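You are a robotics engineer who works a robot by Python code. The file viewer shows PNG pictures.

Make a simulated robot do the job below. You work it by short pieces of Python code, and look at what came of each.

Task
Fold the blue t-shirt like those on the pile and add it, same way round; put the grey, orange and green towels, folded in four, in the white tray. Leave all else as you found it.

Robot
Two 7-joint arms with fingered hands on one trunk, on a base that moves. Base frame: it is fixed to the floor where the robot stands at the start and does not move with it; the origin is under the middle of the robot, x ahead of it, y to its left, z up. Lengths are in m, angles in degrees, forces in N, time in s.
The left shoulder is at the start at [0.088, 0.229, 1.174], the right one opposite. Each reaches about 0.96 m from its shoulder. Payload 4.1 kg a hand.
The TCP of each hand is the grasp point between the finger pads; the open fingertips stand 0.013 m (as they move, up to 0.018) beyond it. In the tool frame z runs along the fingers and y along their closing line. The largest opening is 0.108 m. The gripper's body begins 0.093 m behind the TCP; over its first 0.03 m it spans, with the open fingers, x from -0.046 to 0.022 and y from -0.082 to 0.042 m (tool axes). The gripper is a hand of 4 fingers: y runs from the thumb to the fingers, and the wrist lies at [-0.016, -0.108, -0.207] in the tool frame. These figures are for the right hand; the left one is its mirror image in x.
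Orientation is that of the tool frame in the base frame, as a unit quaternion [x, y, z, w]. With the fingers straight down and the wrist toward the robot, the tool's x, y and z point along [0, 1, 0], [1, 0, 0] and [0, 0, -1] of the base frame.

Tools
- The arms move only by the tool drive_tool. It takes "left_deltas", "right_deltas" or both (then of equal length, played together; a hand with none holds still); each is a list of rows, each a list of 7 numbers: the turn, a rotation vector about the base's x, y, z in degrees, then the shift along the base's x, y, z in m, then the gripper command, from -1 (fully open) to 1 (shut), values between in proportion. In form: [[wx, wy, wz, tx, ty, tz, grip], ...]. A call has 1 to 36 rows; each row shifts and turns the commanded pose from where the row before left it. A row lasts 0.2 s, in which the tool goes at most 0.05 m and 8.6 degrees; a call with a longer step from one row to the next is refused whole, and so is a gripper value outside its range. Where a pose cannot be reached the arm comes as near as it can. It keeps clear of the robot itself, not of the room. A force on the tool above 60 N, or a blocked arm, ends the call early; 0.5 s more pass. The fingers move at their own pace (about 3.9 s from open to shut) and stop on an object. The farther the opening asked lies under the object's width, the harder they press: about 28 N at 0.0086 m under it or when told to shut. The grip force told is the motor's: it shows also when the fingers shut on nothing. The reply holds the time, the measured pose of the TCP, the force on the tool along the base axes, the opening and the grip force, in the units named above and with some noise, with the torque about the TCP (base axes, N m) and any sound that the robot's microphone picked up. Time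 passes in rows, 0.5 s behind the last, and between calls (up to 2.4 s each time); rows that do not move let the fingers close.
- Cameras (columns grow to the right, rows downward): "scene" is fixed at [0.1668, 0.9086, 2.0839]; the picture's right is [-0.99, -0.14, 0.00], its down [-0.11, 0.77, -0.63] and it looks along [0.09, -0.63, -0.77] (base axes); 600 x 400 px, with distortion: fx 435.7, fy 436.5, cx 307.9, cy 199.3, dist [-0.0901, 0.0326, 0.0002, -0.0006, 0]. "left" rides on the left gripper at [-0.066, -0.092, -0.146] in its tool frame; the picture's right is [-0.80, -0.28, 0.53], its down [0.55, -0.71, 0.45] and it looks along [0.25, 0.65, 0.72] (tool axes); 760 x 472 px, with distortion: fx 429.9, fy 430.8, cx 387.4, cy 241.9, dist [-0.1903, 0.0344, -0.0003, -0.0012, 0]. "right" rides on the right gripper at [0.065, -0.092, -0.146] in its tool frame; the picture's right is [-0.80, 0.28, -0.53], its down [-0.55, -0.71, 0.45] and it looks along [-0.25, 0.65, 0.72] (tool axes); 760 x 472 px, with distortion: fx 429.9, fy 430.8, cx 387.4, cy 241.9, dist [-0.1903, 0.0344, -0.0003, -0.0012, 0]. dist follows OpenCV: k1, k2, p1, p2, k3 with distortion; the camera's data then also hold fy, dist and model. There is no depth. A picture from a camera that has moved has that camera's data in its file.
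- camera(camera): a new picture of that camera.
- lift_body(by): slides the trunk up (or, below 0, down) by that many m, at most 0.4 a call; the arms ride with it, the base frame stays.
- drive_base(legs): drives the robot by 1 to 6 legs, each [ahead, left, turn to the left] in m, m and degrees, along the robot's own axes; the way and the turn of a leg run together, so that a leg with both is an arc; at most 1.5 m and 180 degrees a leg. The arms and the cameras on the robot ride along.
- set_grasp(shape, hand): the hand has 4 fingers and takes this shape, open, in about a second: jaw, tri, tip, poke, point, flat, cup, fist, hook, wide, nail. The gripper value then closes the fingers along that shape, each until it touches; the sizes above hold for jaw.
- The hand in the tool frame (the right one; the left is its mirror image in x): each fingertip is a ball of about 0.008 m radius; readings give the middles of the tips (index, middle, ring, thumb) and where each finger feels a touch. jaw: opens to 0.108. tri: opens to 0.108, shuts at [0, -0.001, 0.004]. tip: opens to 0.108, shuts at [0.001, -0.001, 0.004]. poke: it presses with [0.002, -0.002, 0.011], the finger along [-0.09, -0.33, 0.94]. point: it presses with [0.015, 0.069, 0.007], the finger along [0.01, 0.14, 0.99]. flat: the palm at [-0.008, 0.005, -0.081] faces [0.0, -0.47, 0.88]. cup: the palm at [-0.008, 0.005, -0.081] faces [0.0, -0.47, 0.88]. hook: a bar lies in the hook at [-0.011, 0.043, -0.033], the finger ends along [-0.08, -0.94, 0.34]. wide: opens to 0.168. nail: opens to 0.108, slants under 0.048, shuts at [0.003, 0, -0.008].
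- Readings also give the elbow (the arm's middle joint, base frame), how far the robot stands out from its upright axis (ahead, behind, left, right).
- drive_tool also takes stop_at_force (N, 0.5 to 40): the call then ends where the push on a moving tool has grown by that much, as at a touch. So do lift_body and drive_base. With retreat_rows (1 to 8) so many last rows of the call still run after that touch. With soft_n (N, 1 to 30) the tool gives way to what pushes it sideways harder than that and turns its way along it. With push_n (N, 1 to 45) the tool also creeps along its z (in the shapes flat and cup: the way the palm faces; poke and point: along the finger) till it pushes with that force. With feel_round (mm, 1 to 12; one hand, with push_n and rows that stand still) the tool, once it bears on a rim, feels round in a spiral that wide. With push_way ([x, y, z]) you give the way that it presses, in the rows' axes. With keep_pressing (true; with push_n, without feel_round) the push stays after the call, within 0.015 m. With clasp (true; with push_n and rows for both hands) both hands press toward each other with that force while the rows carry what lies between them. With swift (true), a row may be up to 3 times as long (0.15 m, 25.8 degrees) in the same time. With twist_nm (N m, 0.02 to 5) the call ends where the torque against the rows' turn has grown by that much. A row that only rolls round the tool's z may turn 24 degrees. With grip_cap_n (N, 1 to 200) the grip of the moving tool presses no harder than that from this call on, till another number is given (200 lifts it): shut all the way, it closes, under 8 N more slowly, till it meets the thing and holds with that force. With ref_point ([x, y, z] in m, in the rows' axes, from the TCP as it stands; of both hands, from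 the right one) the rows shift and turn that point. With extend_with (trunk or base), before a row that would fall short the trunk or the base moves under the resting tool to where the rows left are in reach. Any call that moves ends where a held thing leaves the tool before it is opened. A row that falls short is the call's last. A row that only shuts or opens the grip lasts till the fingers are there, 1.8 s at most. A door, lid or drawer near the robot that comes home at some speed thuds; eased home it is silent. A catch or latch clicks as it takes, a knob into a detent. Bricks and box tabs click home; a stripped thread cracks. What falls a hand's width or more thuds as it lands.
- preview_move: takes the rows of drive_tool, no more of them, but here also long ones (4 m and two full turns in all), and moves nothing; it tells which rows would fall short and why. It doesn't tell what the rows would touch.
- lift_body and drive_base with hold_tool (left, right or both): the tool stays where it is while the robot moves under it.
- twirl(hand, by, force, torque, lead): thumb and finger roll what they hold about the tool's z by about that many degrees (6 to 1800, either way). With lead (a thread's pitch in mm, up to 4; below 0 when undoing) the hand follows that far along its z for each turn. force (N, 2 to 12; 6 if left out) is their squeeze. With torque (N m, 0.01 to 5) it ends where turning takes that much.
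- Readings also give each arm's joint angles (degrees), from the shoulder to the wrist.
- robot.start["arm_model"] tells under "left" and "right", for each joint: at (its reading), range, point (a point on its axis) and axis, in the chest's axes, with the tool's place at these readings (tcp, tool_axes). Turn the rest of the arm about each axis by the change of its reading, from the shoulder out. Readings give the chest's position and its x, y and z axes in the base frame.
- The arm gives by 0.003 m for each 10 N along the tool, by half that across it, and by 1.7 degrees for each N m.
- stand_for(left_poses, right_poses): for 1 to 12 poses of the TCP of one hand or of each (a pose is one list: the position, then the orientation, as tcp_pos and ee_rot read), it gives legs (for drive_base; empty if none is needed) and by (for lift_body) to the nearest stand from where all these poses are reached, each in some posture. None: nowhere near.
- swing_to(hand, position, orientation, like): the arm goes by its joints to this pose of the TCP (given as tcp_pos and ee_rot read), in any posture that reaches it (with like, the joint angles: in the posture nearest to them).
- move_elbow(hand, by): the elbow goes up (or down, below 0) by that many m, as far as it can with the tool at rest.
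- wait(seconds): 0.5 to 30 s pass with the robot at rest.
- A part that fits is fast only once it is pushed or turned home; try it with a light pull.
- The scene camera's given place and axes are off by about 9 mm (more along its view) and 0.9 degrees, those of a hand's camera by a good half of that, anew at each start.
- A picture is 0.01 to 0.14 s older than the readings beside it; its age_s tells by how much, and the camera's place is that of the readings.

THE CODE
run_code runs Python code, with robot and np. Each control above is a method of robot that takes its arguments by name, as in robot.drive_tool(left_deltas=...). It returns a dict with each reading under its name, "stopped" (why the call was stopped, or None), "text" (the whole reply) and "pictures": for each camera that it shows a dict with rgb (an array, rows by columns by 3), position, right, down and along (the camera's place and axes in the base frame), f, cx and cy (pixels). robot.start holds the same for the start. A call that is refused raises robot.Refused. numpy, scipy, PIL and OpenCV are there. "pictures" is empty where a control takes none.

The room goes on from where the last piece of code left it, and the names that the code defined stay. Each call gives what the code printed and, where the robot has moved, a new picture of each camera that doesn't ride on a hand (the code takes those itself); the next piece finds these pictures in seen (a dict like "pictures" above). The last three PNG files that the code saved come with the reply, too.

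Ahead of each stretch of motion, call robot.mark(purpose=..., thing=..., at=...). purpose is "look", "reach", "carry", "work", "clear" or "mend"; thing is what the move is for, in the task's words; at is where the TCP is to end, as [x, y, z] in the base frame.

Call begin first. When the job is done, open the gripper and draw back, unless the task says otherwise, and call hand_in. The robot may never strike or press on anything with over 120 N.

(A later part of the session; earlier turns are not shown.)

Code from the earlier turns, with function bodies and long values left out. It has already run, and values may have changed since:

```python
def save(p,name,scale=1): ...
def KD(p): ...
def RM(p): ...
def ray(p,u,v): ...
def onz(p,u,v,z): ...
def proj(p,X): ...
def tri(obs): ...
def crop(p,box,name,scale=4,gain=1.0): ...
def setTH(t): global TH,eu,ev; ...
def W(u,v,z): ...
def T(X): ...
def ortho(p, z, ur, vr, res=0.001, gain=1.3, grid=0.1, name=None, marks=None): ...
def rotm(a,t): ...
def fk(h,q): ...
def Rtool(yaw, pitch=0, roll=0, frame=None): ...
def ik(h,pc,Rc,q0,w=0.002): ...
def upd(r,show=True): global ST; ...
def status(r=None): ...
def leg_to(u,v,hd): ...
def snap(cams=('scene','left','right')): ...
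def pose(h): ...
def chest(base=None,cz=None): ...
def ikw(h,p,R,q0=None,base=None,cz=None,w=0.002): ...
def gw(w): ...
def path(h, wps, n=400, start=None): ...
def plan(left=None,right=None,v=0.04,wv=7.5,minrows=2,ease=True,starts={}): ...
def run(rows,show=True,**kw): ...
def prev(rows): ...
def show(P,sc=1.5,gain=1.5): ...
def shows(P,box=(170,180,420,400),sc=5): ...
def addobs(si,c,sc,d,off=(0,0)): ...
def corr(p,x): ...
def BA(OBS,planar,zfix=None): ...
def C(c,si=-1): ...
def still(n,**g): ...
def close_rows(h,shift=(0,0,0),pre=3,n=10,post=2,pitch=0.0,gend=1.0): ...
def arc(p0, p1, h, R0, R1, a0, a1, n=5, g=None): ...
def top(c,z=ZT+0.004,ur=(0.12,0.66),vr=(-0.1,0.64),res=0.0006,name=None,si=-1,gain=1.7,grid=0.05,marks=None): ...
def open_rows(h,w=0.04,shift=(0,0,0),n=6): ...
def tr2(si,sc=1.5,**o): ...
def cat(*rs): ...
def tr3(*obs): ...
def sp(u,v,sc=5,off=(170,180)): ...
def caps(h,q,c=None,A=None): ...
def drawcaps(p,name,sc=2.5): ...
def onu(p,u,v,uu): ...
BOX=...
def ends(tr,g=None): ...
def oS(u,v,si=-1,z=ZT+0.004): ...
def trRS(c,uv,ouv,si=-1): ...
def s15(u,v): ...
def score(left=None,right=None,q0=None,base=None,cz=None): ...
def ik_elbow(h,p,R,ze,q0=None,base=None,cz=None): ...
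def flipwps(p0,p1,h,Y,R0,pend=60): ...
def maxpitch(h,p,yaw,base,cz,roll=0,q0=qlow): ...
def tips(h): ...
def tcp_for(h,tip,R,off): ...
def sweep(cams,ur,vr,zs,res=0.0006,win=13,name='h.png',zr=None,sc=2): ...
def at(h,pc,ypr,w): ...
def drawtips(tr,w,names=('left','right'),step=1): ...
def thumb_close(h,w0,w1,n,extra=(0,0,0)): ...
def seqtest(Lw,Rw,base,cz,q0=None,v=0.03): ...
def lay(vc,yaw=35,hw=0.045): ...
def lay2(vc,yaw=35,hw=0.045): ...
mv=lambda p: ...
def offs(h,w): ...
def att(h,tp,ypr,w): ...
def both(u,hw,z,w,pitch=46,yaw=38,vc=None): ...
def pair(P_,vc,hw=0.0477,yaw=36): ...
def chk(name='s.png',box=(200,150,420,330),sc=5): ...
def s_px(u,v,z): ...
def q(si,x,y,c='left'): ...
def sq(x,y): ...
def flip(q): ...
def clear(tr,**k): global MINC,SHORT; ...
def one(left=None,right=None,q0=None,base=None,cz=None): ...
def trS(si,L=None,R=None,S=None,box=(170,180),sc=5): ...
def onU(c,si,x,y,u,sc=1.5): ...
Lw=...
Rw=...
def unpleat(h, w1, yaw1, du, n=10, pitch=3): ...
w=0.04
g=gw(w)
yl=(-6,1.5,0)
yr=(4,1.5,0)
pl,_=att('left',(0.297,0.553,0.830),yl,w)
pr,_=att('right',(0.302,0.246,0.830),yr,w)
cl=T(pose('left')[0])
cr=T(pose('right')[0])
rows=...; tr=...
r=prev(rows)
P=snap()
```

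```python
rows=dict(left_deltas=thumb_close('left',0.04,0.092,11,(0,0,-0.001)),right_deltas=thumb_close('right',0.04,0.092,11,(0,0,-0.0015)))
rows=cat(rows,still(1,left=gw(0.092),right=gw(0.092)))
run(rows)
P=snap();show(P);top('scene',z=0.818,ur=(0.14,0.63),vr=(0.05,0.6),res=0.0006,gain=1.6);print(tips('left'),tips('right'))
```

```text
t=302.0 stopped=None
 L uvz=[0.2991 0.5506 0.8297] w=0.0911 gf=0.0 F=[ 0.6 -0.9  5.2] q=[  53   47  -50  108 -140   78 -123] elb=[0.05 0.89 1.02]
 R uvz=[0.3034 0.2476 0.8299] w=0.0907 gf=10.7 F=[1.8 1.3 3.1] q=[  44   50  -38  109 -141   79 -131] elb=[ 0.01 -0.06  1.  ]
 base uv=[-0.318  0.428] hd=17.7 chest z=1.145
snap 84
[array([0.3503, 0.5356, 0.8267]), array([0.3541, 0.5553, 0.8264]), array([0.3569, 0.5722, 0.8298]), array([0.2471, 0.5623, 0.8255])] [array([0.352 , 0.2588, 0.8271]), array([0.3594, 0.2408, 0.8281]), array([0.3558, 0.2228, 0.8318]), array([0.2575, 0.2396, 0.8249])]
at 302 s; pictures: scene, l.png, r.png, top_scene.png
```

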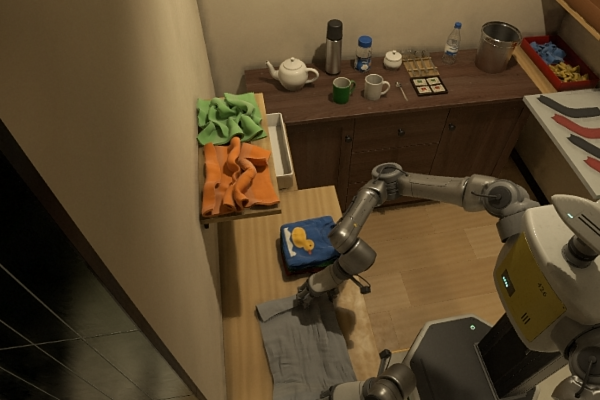

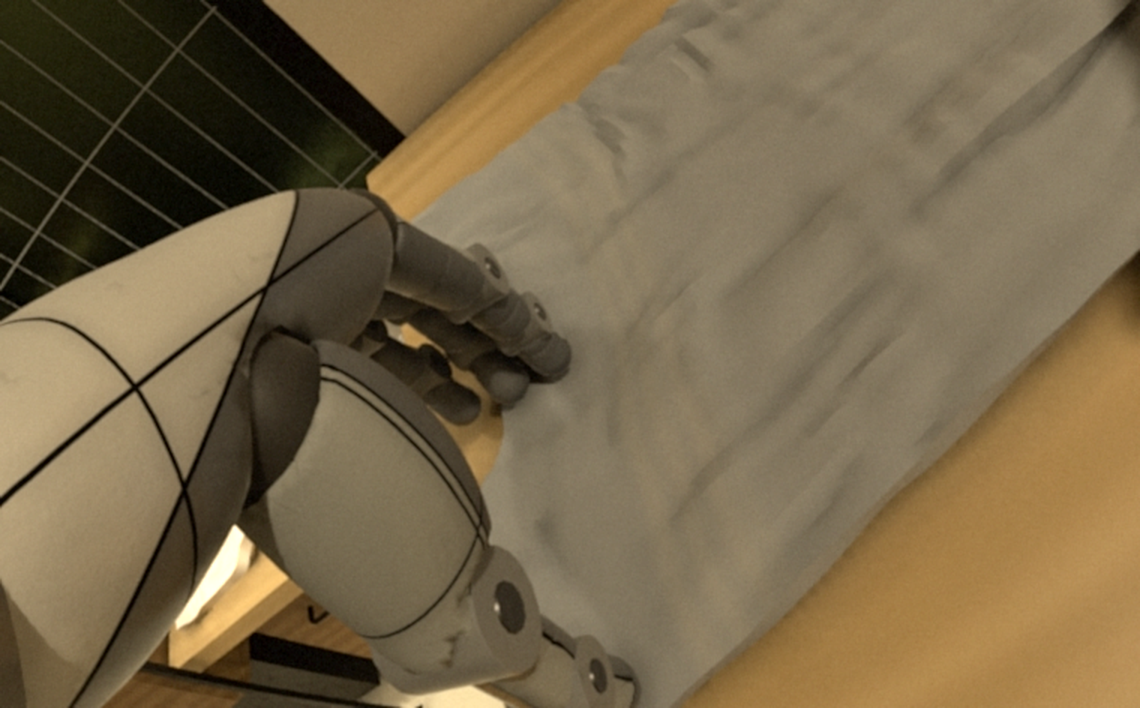

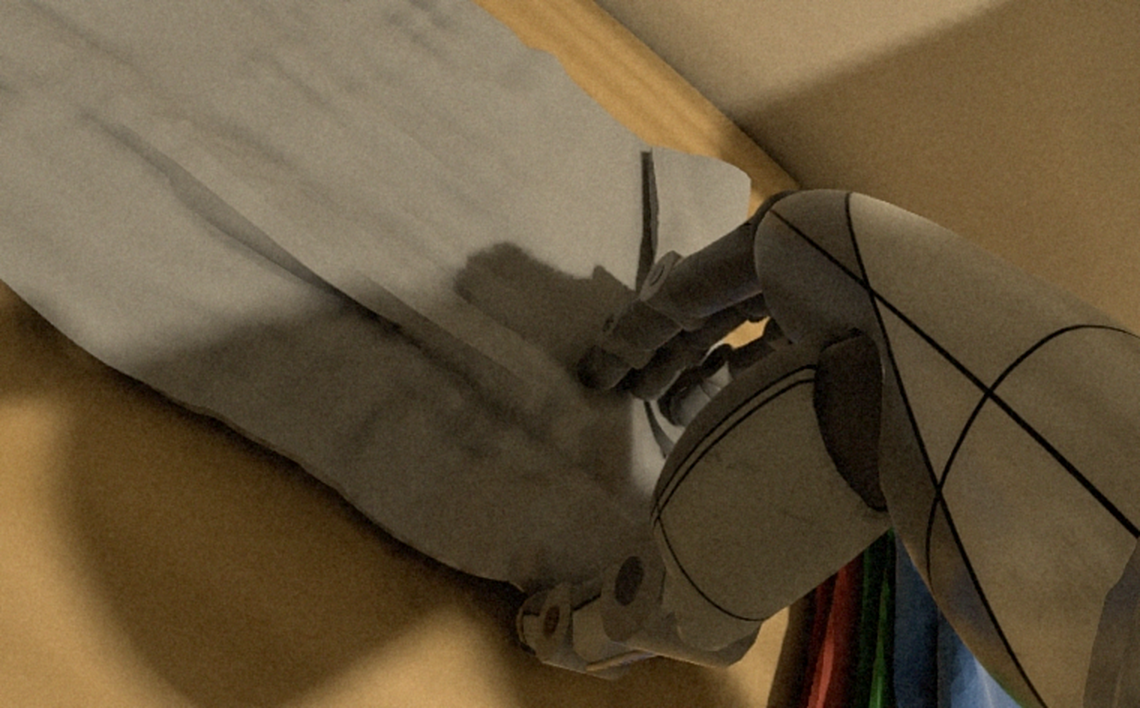

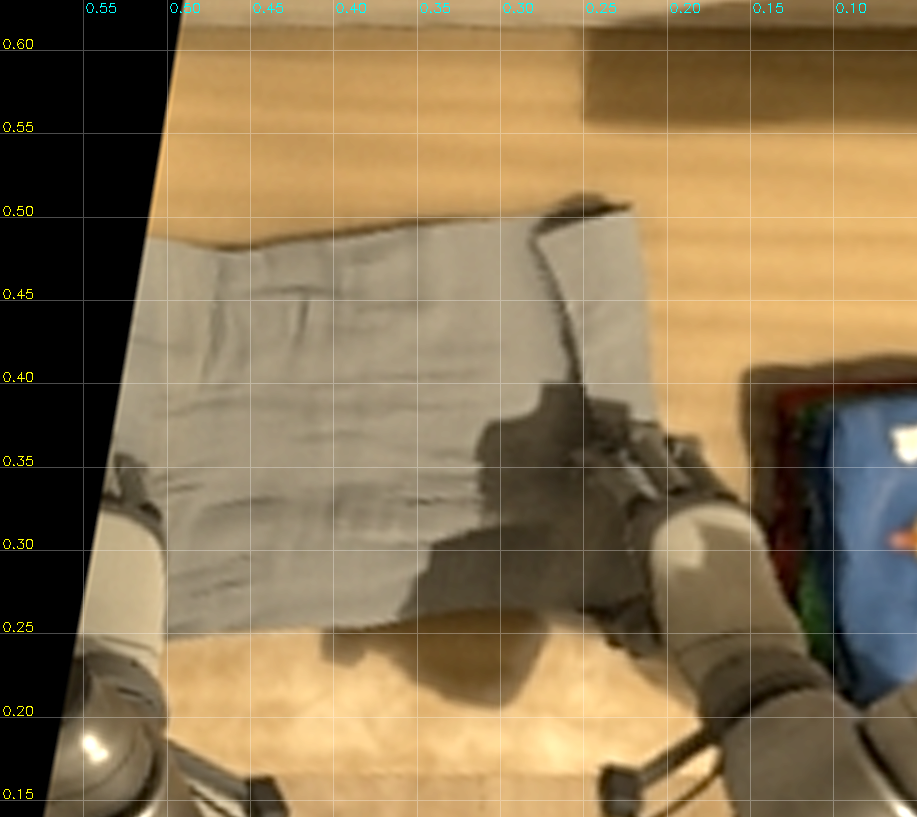

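```python
import inspect
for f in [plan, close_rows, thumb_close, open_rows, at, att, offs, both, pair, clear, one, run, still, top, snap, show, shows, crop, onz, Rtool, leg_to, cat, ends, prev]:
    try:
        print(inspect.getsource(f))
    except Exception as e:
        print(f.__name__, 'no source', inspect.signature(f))
print(BOX)
status()
P=snap()
show(P)
```

```text
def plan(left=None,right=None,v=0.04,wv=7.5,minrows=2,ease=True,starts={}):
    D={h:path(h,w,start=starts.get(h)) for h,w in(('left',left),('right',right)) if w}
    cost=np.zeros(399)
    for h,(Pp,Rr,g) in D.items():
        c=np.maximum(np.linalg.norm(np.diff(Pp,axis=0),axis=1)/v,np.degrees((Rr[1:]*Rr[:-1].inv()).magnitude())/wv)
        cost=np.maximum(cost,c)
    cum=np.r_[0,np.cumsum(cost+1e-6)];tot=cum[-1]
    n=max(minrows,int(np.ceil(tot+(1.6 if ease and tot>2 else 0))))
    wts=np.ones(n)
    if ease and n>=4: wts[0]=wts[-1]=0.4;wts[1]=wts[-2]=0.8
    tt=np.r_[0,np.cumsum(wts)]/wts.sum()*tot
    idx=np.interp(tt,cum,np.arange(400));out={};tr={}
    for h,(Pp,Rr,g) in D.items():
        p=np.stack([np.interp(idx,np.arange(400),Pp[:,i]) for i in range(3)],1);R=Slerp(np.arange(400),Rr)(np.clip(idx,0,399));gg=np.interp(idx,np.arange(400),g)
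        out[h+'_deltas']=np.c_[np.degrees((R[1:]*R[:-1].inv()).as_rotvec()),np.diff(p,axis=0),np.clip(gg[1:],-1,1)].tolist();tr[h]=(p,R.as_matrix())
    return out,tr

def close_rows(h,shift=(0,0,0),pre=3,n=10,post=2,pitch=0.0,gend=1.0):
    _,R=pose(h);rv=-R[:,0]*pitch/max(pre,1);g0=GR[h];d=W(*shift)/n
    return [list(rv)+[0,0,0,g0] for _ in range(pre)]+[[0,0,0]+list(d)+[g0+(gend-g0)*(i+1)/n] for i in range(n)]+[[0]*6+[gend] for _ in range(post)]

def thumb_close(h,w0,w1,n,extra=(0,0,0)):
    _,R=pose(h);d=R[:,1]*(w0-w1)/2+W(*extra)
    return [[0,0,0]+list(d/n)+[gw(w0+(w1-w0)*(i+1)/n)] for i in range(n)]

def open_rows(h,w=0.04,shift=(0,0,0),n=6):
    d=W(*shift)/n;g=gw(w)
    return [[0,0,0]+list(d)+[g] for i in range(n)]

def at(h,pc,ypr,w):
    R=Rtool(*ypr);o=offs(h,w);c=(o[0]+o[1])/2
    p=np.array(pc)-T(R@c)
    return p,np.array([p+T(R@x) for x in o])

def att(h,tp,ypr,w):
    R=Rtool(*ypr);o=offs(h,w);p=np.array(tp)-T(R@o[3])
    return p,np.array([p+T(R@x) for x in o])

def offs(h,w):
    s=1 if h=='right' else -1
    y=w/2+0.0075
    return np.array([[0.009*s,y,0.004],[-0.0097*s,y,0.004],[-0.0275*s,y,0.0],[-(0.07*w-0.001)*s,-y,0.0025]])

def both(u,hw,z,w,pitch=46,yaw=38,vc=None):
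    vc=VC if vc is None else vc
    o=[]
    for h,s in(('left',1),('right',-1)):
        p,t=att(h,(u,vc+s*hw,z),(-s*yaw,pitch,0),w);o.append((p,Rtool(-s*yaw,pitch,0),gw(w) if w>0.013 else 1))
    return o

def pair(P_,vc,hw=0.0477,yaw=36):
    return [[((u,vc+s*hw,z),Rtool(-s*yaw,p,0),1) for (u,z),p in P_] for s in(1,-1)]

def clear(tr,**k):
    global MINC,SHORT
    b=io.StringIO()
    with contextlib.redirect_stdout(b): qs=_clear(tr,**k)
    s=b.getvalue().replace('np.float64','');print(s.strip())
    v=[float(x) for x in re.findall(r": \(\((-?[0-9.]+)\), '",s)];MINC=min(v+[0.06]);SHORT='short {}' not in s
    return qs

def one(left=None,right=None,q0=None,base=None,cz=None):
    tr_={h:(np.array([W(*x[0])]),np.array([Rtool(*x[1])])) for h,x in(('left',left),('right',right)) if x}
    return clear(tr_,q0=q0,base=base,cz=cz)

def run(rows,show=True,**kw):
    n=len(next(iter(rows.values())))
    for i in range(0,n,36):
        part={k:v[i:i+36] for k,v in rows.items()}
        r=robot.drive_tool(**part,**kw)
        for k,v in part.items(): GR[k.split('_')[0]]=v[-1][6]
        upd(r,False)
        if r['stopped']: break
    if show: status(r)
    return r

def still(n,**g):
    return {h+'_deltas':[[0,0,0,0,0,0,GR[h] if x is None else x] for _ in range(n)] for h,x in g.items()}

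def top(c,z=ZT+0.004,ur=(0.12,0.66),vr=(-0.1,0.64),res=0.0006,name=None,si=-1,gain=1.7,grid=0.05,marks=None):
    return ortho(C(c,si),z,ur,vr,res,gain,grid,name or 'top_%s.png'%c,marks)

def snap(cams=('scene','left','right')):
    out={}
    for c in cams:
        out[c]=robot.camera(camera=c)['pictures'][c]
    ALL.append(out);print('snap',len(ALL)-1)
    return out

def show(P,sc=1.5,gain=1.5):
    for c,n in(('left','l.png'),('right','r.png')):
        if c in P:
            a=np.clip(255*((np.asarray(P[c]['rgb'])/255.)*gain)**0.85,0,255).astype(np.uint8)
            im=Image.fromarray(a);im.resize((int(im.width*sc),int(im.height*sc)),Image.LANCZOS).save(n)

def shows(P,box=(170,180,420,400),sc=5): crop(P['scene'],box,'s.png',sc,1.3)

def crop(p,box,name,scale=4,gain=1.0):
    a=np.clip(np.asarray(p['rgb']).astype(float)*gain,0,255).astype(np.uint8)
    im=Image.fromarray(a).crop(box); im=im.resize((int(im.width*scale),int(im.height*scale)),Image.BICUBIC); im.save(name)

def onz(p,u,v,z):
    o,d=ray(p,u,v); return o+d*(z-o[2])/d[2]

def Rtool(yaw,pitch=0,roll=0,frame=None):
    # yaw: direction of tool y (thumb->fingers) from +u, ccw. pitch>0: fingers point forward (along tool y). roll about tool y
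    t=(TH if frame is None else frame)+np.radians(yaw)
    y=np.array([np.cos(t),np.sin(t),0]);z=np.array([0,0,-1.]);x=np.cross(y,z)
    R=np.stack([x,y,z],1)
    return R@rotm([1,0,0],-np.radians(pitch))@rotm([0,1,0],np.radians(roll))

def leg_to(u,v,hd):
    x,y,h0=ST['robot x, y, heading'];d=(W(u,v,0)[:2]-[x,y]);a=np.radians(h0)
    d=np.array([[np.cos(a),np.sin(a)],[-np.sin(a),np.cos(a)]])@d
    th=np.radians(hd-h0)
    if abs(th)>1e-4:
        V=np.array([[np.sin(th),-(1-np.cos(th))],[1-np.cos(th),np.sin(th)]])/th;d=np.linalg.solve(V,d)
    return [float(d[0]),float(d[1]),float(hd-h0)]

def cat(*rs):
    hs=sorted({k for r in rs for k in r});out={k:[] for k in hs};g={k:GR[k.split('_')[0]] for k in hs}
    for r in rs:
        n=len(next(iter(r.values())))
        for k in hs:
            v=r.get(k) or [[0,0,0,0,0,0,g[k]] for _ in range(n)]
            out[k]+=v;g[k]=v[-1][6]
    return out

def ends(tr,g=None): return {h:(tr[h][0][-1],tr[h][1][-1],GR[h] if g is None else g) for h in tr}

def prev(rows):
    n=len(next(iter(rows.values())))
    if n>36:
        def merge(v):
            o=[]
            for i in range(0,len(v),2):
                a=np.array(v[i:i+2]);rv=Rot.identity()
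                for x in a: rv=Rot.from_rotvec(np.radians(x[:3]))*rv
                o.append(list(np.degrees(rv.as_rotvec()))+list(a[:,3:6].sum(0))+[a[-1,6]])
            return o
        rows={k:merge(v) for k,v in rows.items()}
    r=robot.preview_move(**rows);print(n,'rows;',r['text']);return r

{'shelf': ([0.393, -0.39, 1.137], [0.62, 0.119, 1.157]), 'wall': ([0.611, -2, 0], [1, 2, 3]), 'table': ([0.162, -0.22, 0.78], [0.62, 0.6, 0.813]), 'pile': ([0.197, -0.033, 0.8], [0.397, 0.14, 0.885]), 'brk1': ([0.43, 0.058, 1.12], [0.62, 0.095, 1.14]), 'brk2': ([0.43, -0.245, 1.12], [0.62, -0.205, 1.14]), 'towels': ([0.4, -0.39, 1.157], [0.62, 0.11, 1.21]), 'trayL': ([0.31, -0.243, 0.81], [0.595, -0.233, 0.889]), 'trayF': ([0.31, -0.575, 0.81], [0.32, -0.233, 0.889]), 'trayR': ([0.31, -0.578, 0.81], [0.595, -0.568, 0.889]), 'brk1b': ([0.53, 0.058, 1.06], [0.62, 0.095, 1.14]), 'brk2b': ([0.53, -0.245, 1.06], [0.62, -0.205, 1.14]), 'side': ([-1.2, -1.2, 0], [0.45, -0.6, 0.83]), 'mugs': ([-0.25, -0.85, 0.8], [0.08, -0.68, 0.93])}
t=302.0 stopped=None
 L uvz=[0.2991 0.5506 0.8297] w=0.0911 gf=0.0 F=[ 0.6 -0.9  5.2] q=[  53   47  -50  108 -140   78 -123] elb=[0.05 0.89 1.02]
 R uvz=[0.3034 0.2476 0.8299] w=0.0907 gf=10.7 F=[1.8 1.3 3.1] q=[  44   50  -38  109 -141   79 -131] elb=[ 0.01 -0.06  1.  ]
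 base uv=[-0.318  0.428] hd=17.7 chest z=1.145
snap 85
at 303 s; pictures: l.png, r.png
```

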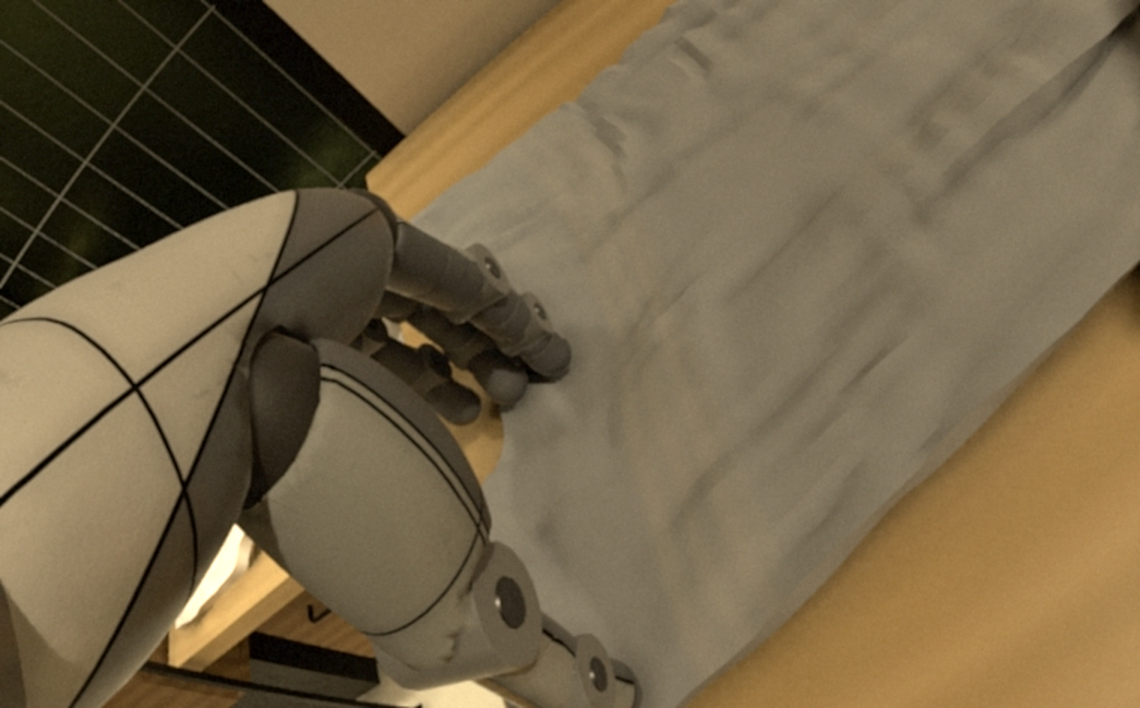

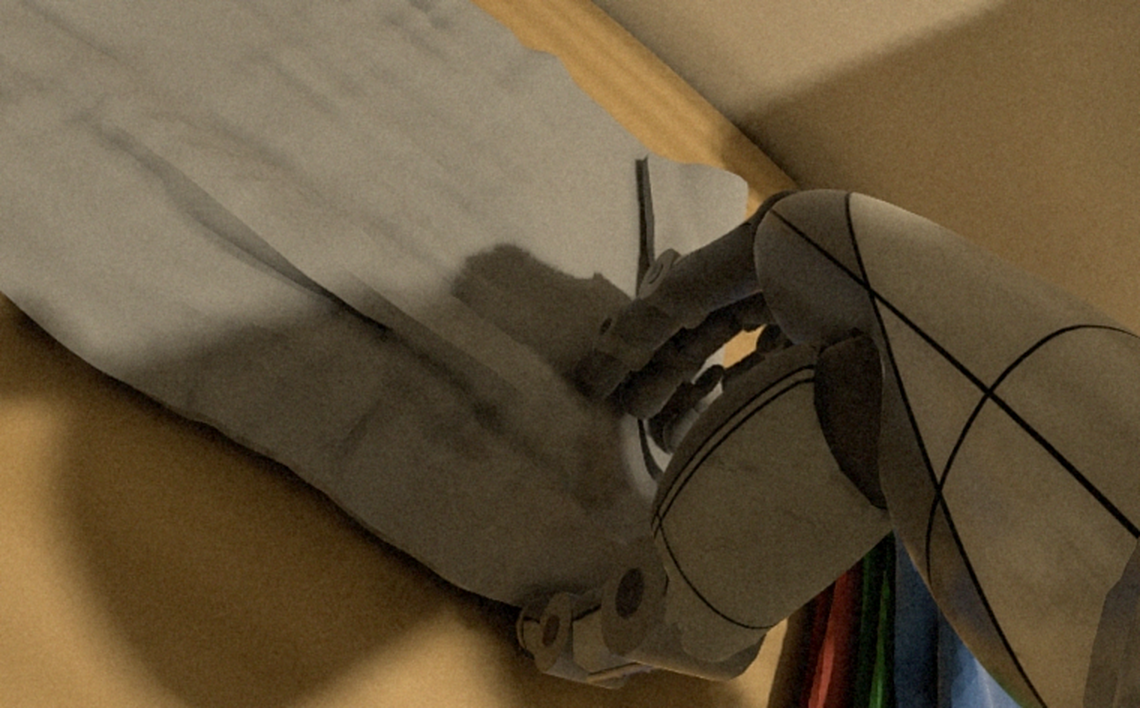

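```python
top('scene',z=0.819,ur=(0.12,0.66),vr=(0.0,0.64))
top('right',z=0.819,ur=(0.12,0.66),vr=(0.0,0.64))
shows(P,box=(150,180,420,400),sc=4)
```

```text
at 303 s; pictures: top_scene.png, top_right.png, s.png
```

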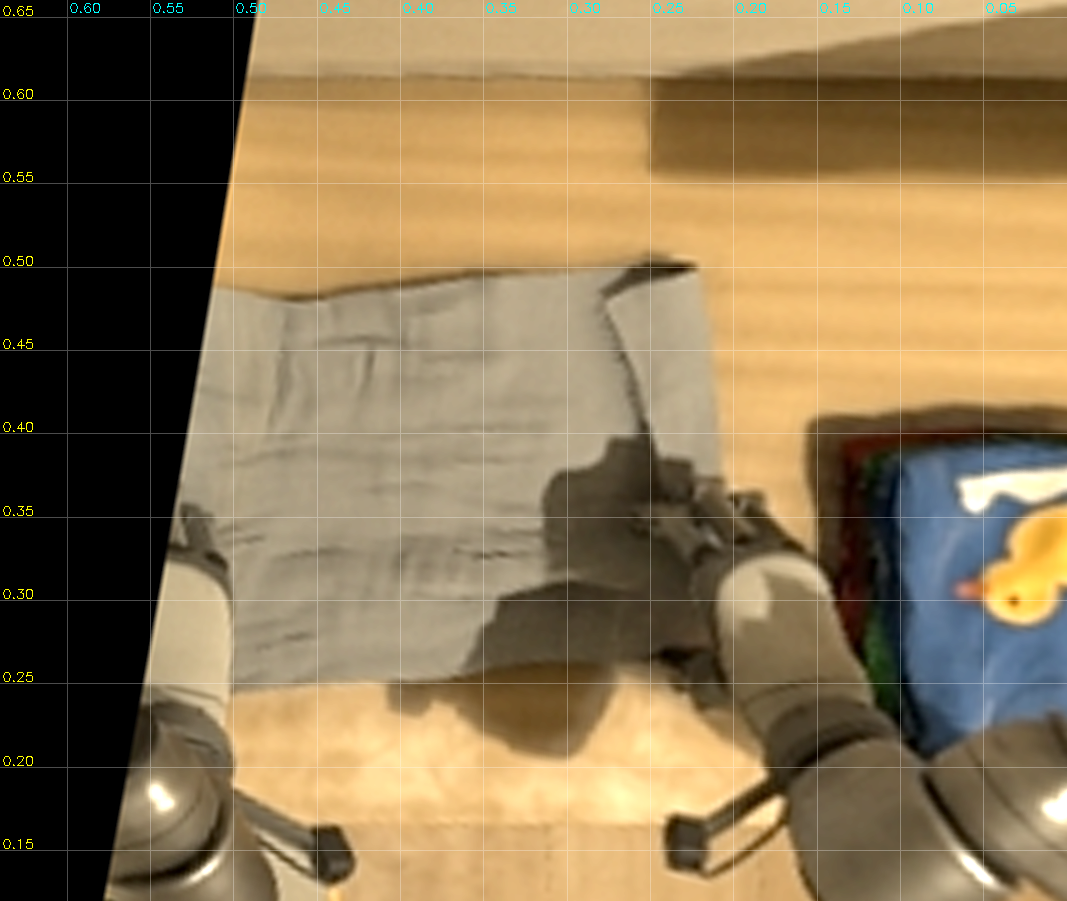

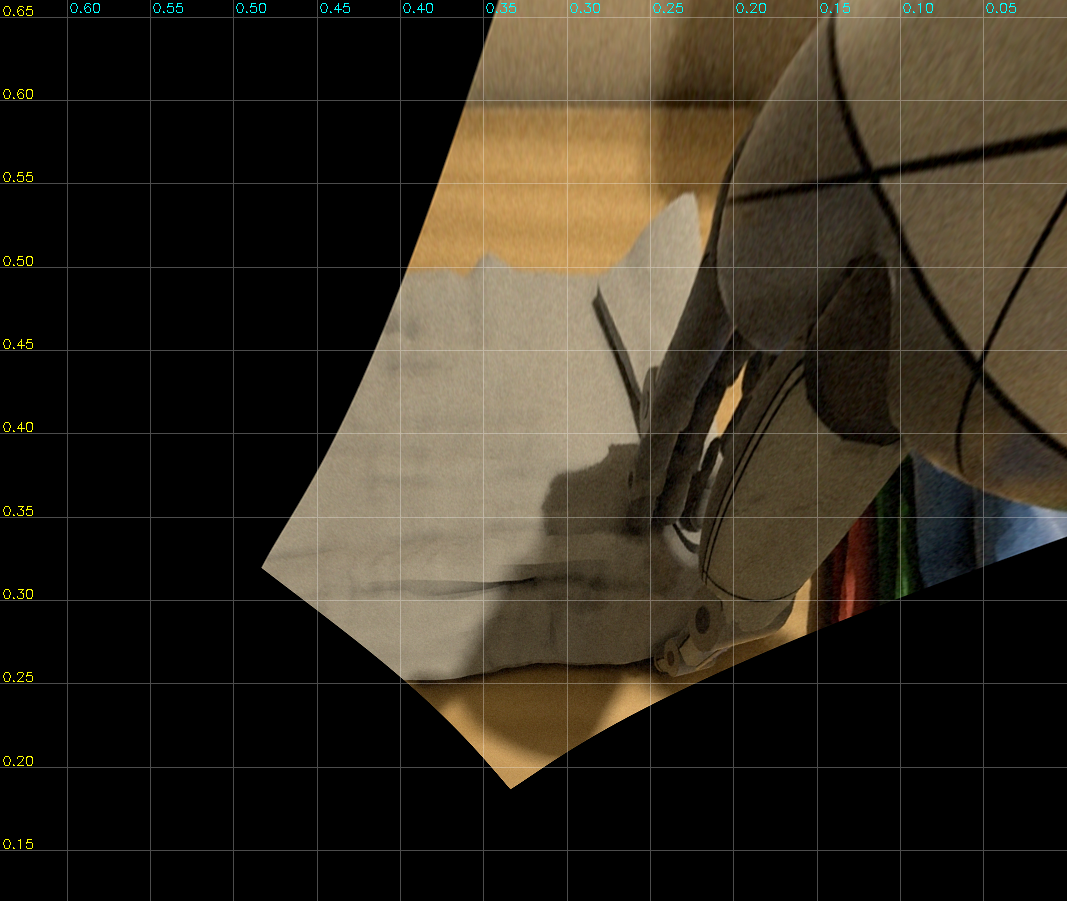

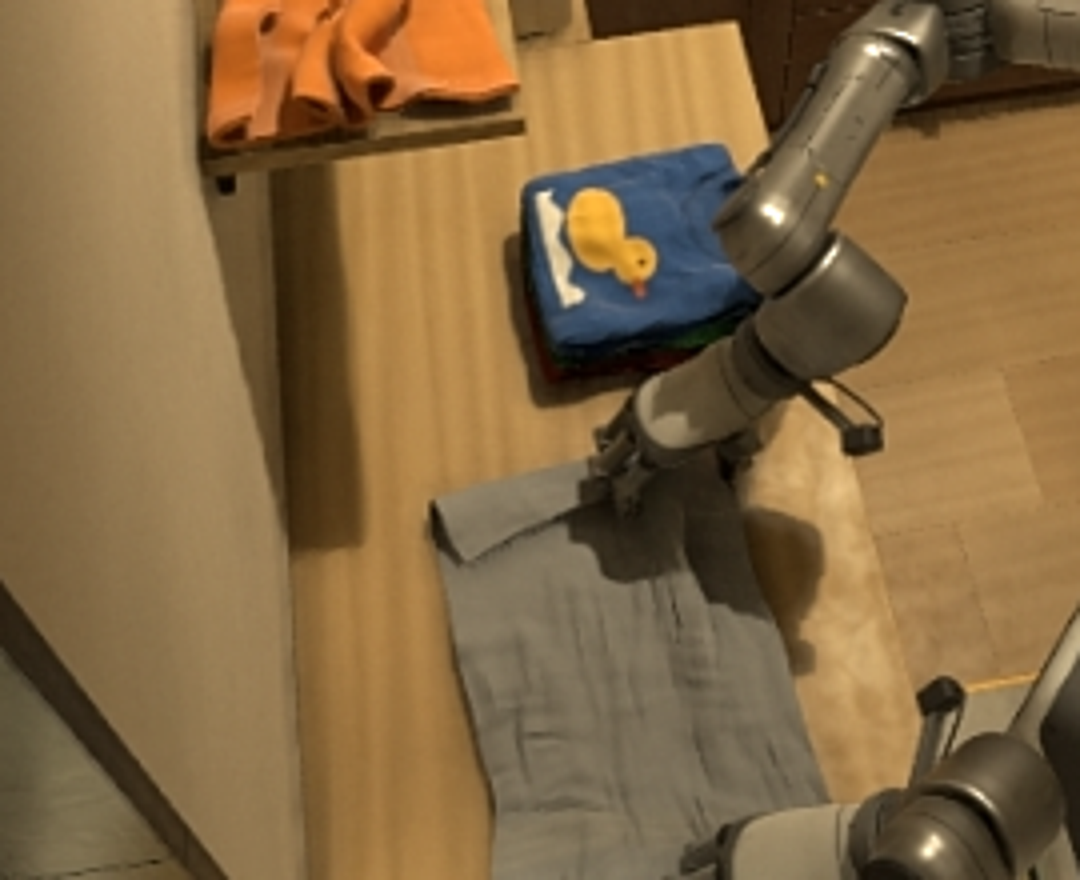

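```python
top('left',z=0.819,ur=(0.12,0.66),vr=(0.1,0.7))
print(tips('left'));print(tips('right'))
for yaw in(0,-20,-40,-60):
  for pit in (0,10,20):
    print(yaw,pit,end=' ');one(right=((0.46,0.31,0.828),(yaw,pit,0)))
    print('     ',end=' ');one(right=((0.46,0.15,0.828),(yaw,pit,0)))
```

```text
[array([0.3503, 0.5356, 0.8267]), array([0.3541, 0.5553, 0.8264]), array([0.3569, 0.5722, 0.8298]), array([0.2471, 0.5623, 0.8255])]
[array([0.352 , 0.2588, 0.8271]), array([0.3594, 0.2408, 0.8281]), array([0.3558, 0.2228, 0.8318]), array([0.2575, 0.2396, 0.8249])]
0 0 n 1 short {} {} {'right': array([  59.,   31.,  -40.,   70., -144.,   72., -142.])}
      n 1 short {} {('right', 'shelf'): ((0.041), 'wrist', 0), ('right', 'pile'): ((0.033), 'palm', 0), ('right', 'brk1'): ((0.042), 'wrist', 0)} {'right': array([  52.,   46.,  -36.,   69., -132.,   64., -155.])}
0 10 n 1 short {} {} {'right': array([  55.,   34.,  -42.,   79., -152.,   67., -134.])}
      n 1 short {} {('right', 'pile'): ((0.018), 'palm', 0)} {'right': array([  48.,   49.,  -37.,   78., -139.,   56., -147.])}
0 20 n 1 short {} {} {'right': array([  56.,   38.,  -51.,   86., -161.,   62., -120.])}
      n 1 short {} {('right', 'pile'): ((0.004), 'palm', 0)} {'right': array([  44.,   51.,  -37.,   85., -150.,   50., -138.])}
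-20 0 n 1 short {} {} {'right': array([  62.,   28.,  -42.,   69., -152.,   82., -121.])}
      n 1 short {} {('right', 'shelf'): ((0.027), 'wrist', 0), ('right', 'pile'): ((0.03), 'palm', 0), ('right', 'brk1'): ((0.033), 'wrist', 0), ('right', 'towels'): ((0.049), 'wrist', 0)} {'right': array([  54.,   43.,  -37.,   72., -144.,   75., -131.])}
-20 10 n 1 short {} {} {'right': array([  69.,   34.,  -63.,   75., -150.,   76., -102.])}
      n 1 short {} {('right', 'shelf'): ((0.05), 'wrist', 0), ('right', 'pile'): ((0.017), 'palm', 0)} {'right': array([  51.,   46.,  -40.,   81., -154.,   72., -123.])}
-20 20 n 1 short {} {} {'right': array([  66.,   34.,  -64.,   82., -163.,   80.,  -96.])}
      n 1 short {} {('right', 'pile'): ((0.005), 'palm', 0)} {'right': array([  52.,   49.,  -48.,   88., -163.,   69., -110.])}
-40 0 n 1 short {} {} {'right': array([  67.,   25.,  -49.,   62., -152.,   91., -101.])}
      n 1 short {} {('right', 'shelf'): ((0.027), 'wrist', 0), ('right', 'pile'): ((0.028), 'palm', 0), ('right', 'brk1'): ((0.04), 'wrist', 0), ('right', 'towels'): ((0.049), 'wrist', 0)} {'right': array([  58.,   40.,  -40.,   69., -152.,   86., -112.])}
-40 10 n 1 short {} {} {'right': array([  69.,   26.,  -58.,   67., -157.,   92.,  -92.])}
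      n 1 short {} {('right', 'shelf'): ((0.059), 'wrist', 0), ('right', 'pile'): ((0.019), 'palm', 0)} {'right': array([  57.,   41.,  -44.,   77., -160.,   87., -105.])}
-40 20 n 1 short {} {} {'right': array([  70.,   26.,  -65.,   71., -163.,   94.,  -85.])}
      n 1 short {} {('right', 'pile'): ((0.011), 'palm', 0)} {'right': array([  62.,   44.,  -59.,   81., -163.,   86.,  -92.])}
-60 0 n 1 short {} {} {'right': array([  70.,   19.,  -46.,   51., -158.,  100.,  -88.])}
      n 1 short {} {('right', 'shelf'): ((0.043), 'wrist', 0), ('right', 'pile'): ((0.026), 'palm', 0), ('right', 'brk1'): ((0.055), 'wrist', 0)} {'right': array([  60.,   34.,  -37.,   62., -159.,   98.,  -99.])}
-60 10 n 1 short {} {} {'right': array([  71.,   17.,  -52.,   53., -163.,  102.,  -84.])}
      n 1 short {} {('right', 'pile'): ((0.02), 'palm', 0)} {'right': array([  62.,   35.,  -46.,   66., -163.,   99.,  -91.])}
-60 20 n 1 short {} {'arms': ((0.045), 'palm', 'wrist', 0)} {'right': array([  74.,   16.,  -63.,   52., -163.,  103.,  -78.])}
      n 1 short {} {('right', 'pile'): ((0.016), 'palm', 0)} {'right': array([  66.,   35.,  -60.,   68., -163.,  100.,  -82.])}
at 303 s; pictures: top_left.png
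```

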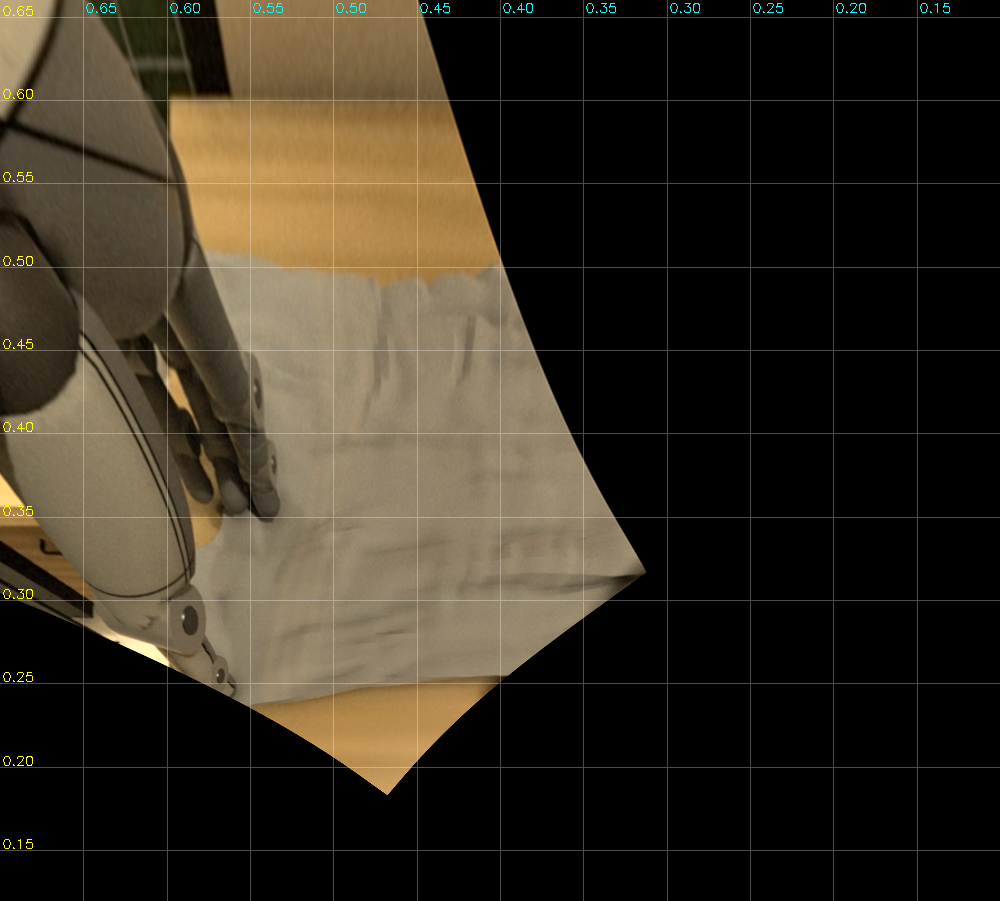

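```python
robot.mark(purpose='reach',thing='grey towel',at=list(W(0.415,0.33,0.85)))
rows,tr=plan(right=[((0.31,0.255,0.862),Rtool(2,1,0),None),((0.37,0.305,0.872),Rtool(-10,0,0),None),((0.415,0.33,0.85),Rtool(-18,-1,0),None)],v=0.035)
clear(tr);r=prev(rows)
if MINC>0.012 and 'every row' in r['text']:
    r=run(rows);P=snap();show(P,1.3);top('scene',z=0.819,ur=(0.12,0.66),vr=(0.0,0.64))
```

```text
n 8 short {} {} {'right': array([  60.,   30.,  -41.,   80., -151.,   90., -119.])}
7 rows; every row is in reach
right fingertips at the last pose, as now bent (base frame): [[0.337, 0.448, 0.843], [0.341, 0.429, 0.844], [0.334, 0.411, 0.848], [0.256, 0.436, 0.846]]
t=305.1 stopped=None
 L uvz=[0.2983 0.5508 0.8297] w=0.0922 gf=0.0 F=[-1.7 -1.3  5.3] q=[  53   47  -50  108 -140   78 -123] elb=[0.05 0.89 1.02]
 R uvz=[0.4148 0.3297 0.8489] w=0.0947 gf=0.1 F=[ 0.1 -0.1  0. ] q=[  63   33  -48   80 -146   88 -114] elb=[0.12 0.07 1.04]
 base uv=[-0.318  0.428] hd=17.7 chest z=1.145
snap 86
at 305 s; pictures: scene, l.png, r.png, top_scene.png
```

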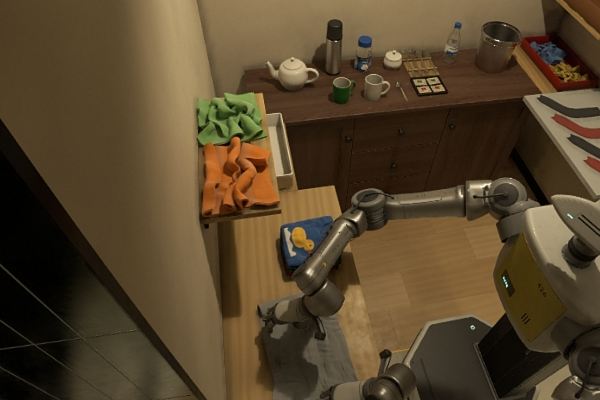

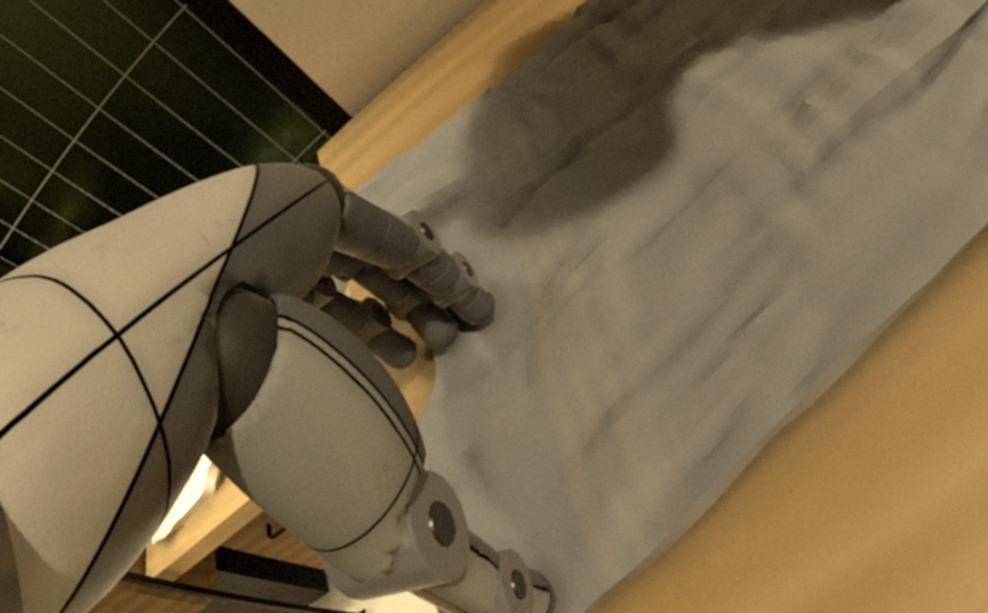

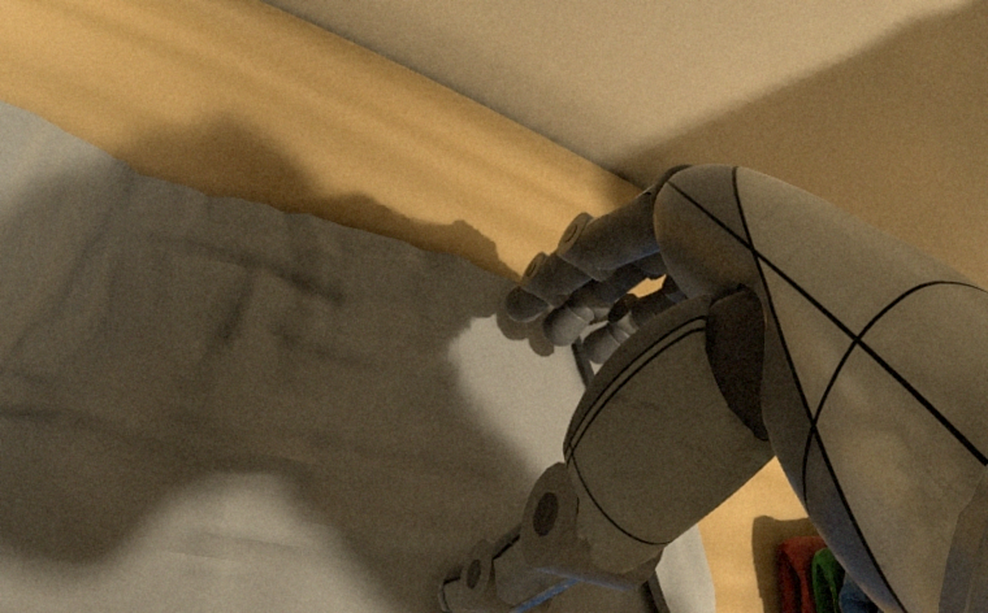

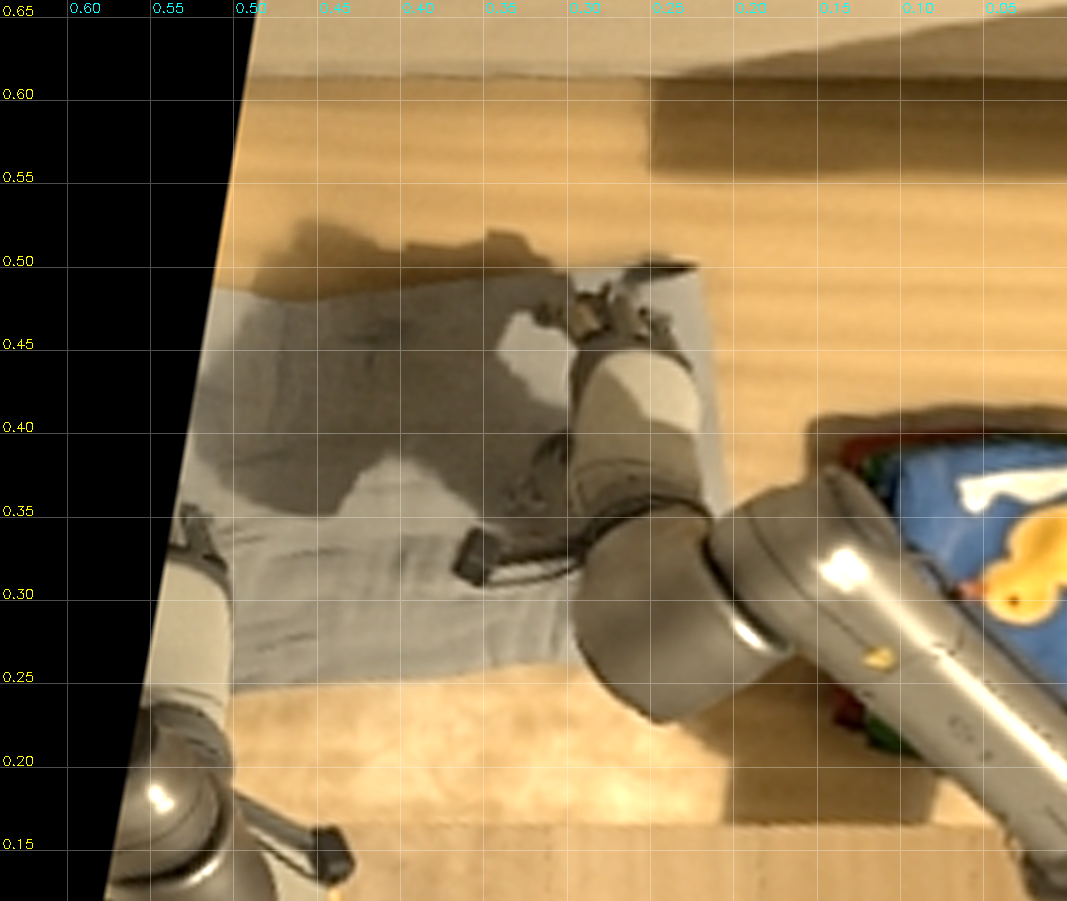

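```python
robot.mark(purpose='work',thing='grey towel',at=list(W(0.415,0.19,0.833)))
Rr=Rtool(-18,-1,0)
rows,tr=plan(right=[((0.415,0.327,0.834),Rr,None),((0.415,0.30,0.8325),Rr,None),((0.415,0.25,0.8325),Rr,None),((0.415,0.19,0.8325),Rr,None)],v=0.014)
clear(tr);r=prev(rows)
if MINC>0.005 and 'every row' in r['text']:
    r=run(rows);P=snap();show(P,1.3);top('scene',z=0.819,ur=(0.12,0.66),vr=(0.0,0.64))
```

```text
n 14 short {} {('right', 'shelf'): ((0.042), 'wrist', 13), ('right', 'pile'): ((0.016), 'palm', 13)} {'right': array([  55.,   47.,  -44.,   83., -141.,   79., -123.])}
13 rows; every row is in reach
right fingertips at the last pose, as now bent (base frame): [[0.391, 0.315, 0.826], [0.392, 0.296, 0.827], [0.392, 0.278, 0.83], [0.284, 0.301, 0.83]]
t=308.2 stopped=None
 L uvz=[0.2985 0.5507 0.8296] w=0.0922 gf=0.1 F=[-1.7 -1.   6.5] q=[  53   47  -50  108 -140   78 -123] elb=[0.05 0.89 1.02]
 R uvz=[0.4144 0.19   0.8324] w=0.0947 gf=0.0 F=[-0.8  2.6 -0.4] q=[  55   47  -44   84 -141   79 -122] elb=[ 0.06 -0.02  1.03]
 base uv=[-0.318  0.428] hd=17.7 chest z=1.145
snap 87
at 308 s; pictures: scene, l.png, r.png, top_scene.png
```

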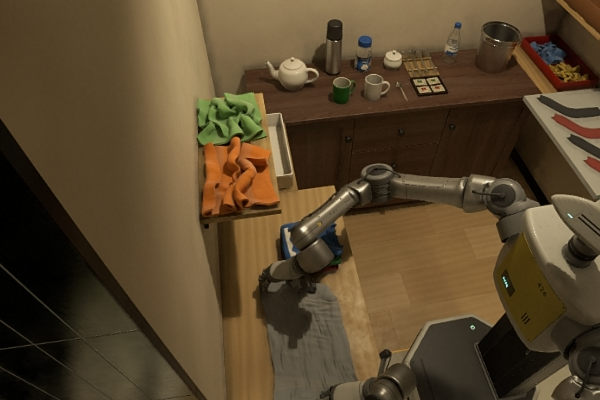

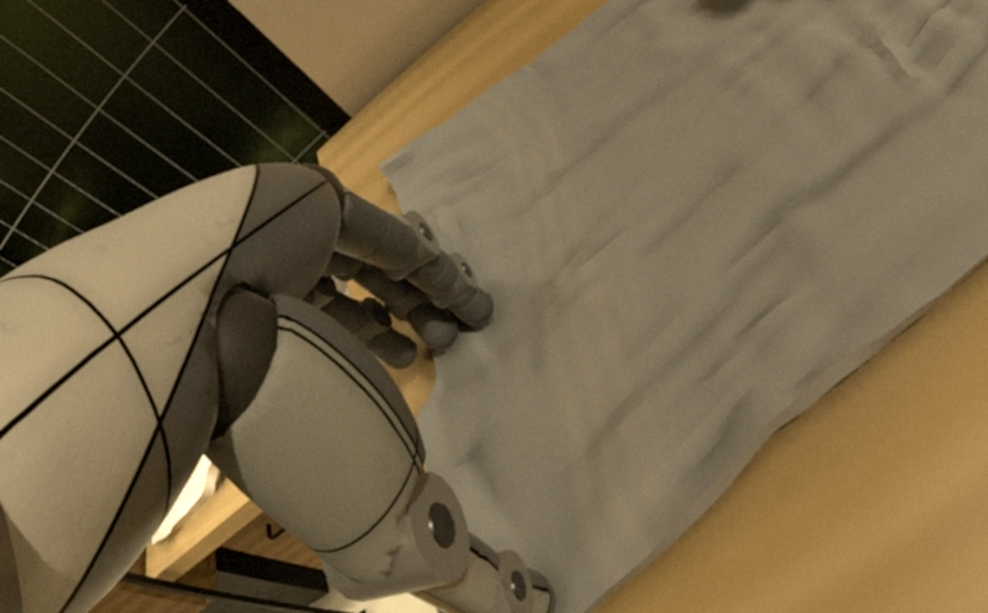

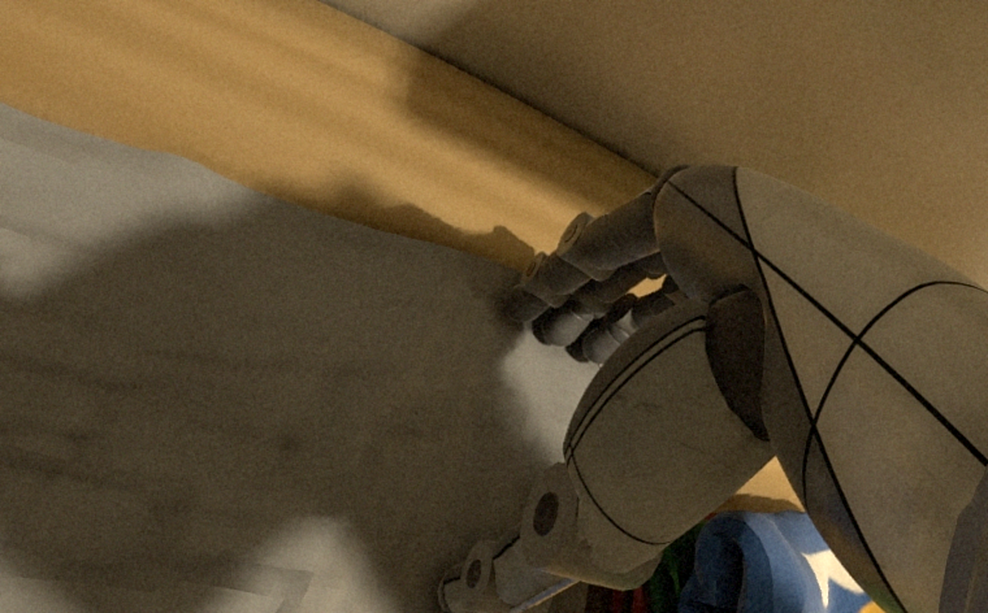

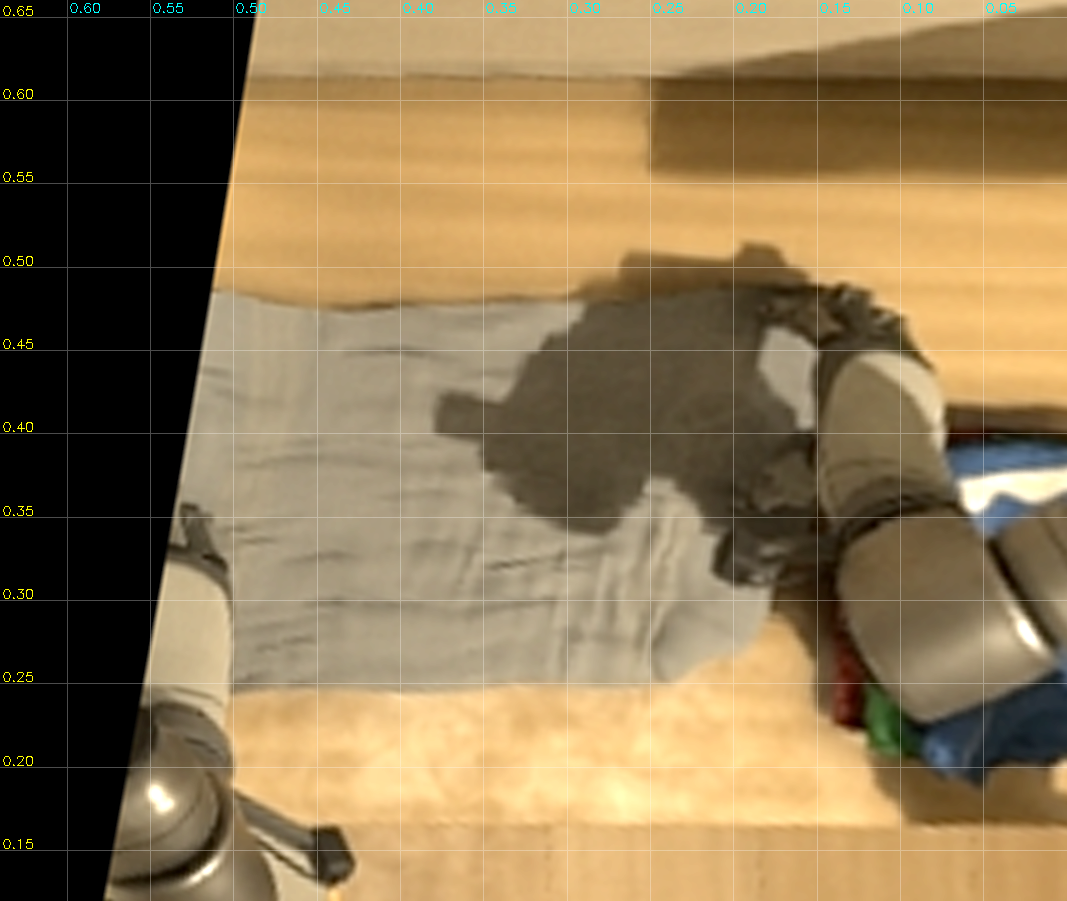

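```python
crop(P['scene'],(255,260,355,330),'s.png',11,1.4)
top('left',z=0.819,ur=(0.12,0.66),vr=(0.1,0.7))
top('right',z=0.819,ur=(0.12,0.66),vr=(0.0,0.5),gain=2.5)
```

```text
at 308 s; pictures: s.png, top_left.png, top_right.png
```

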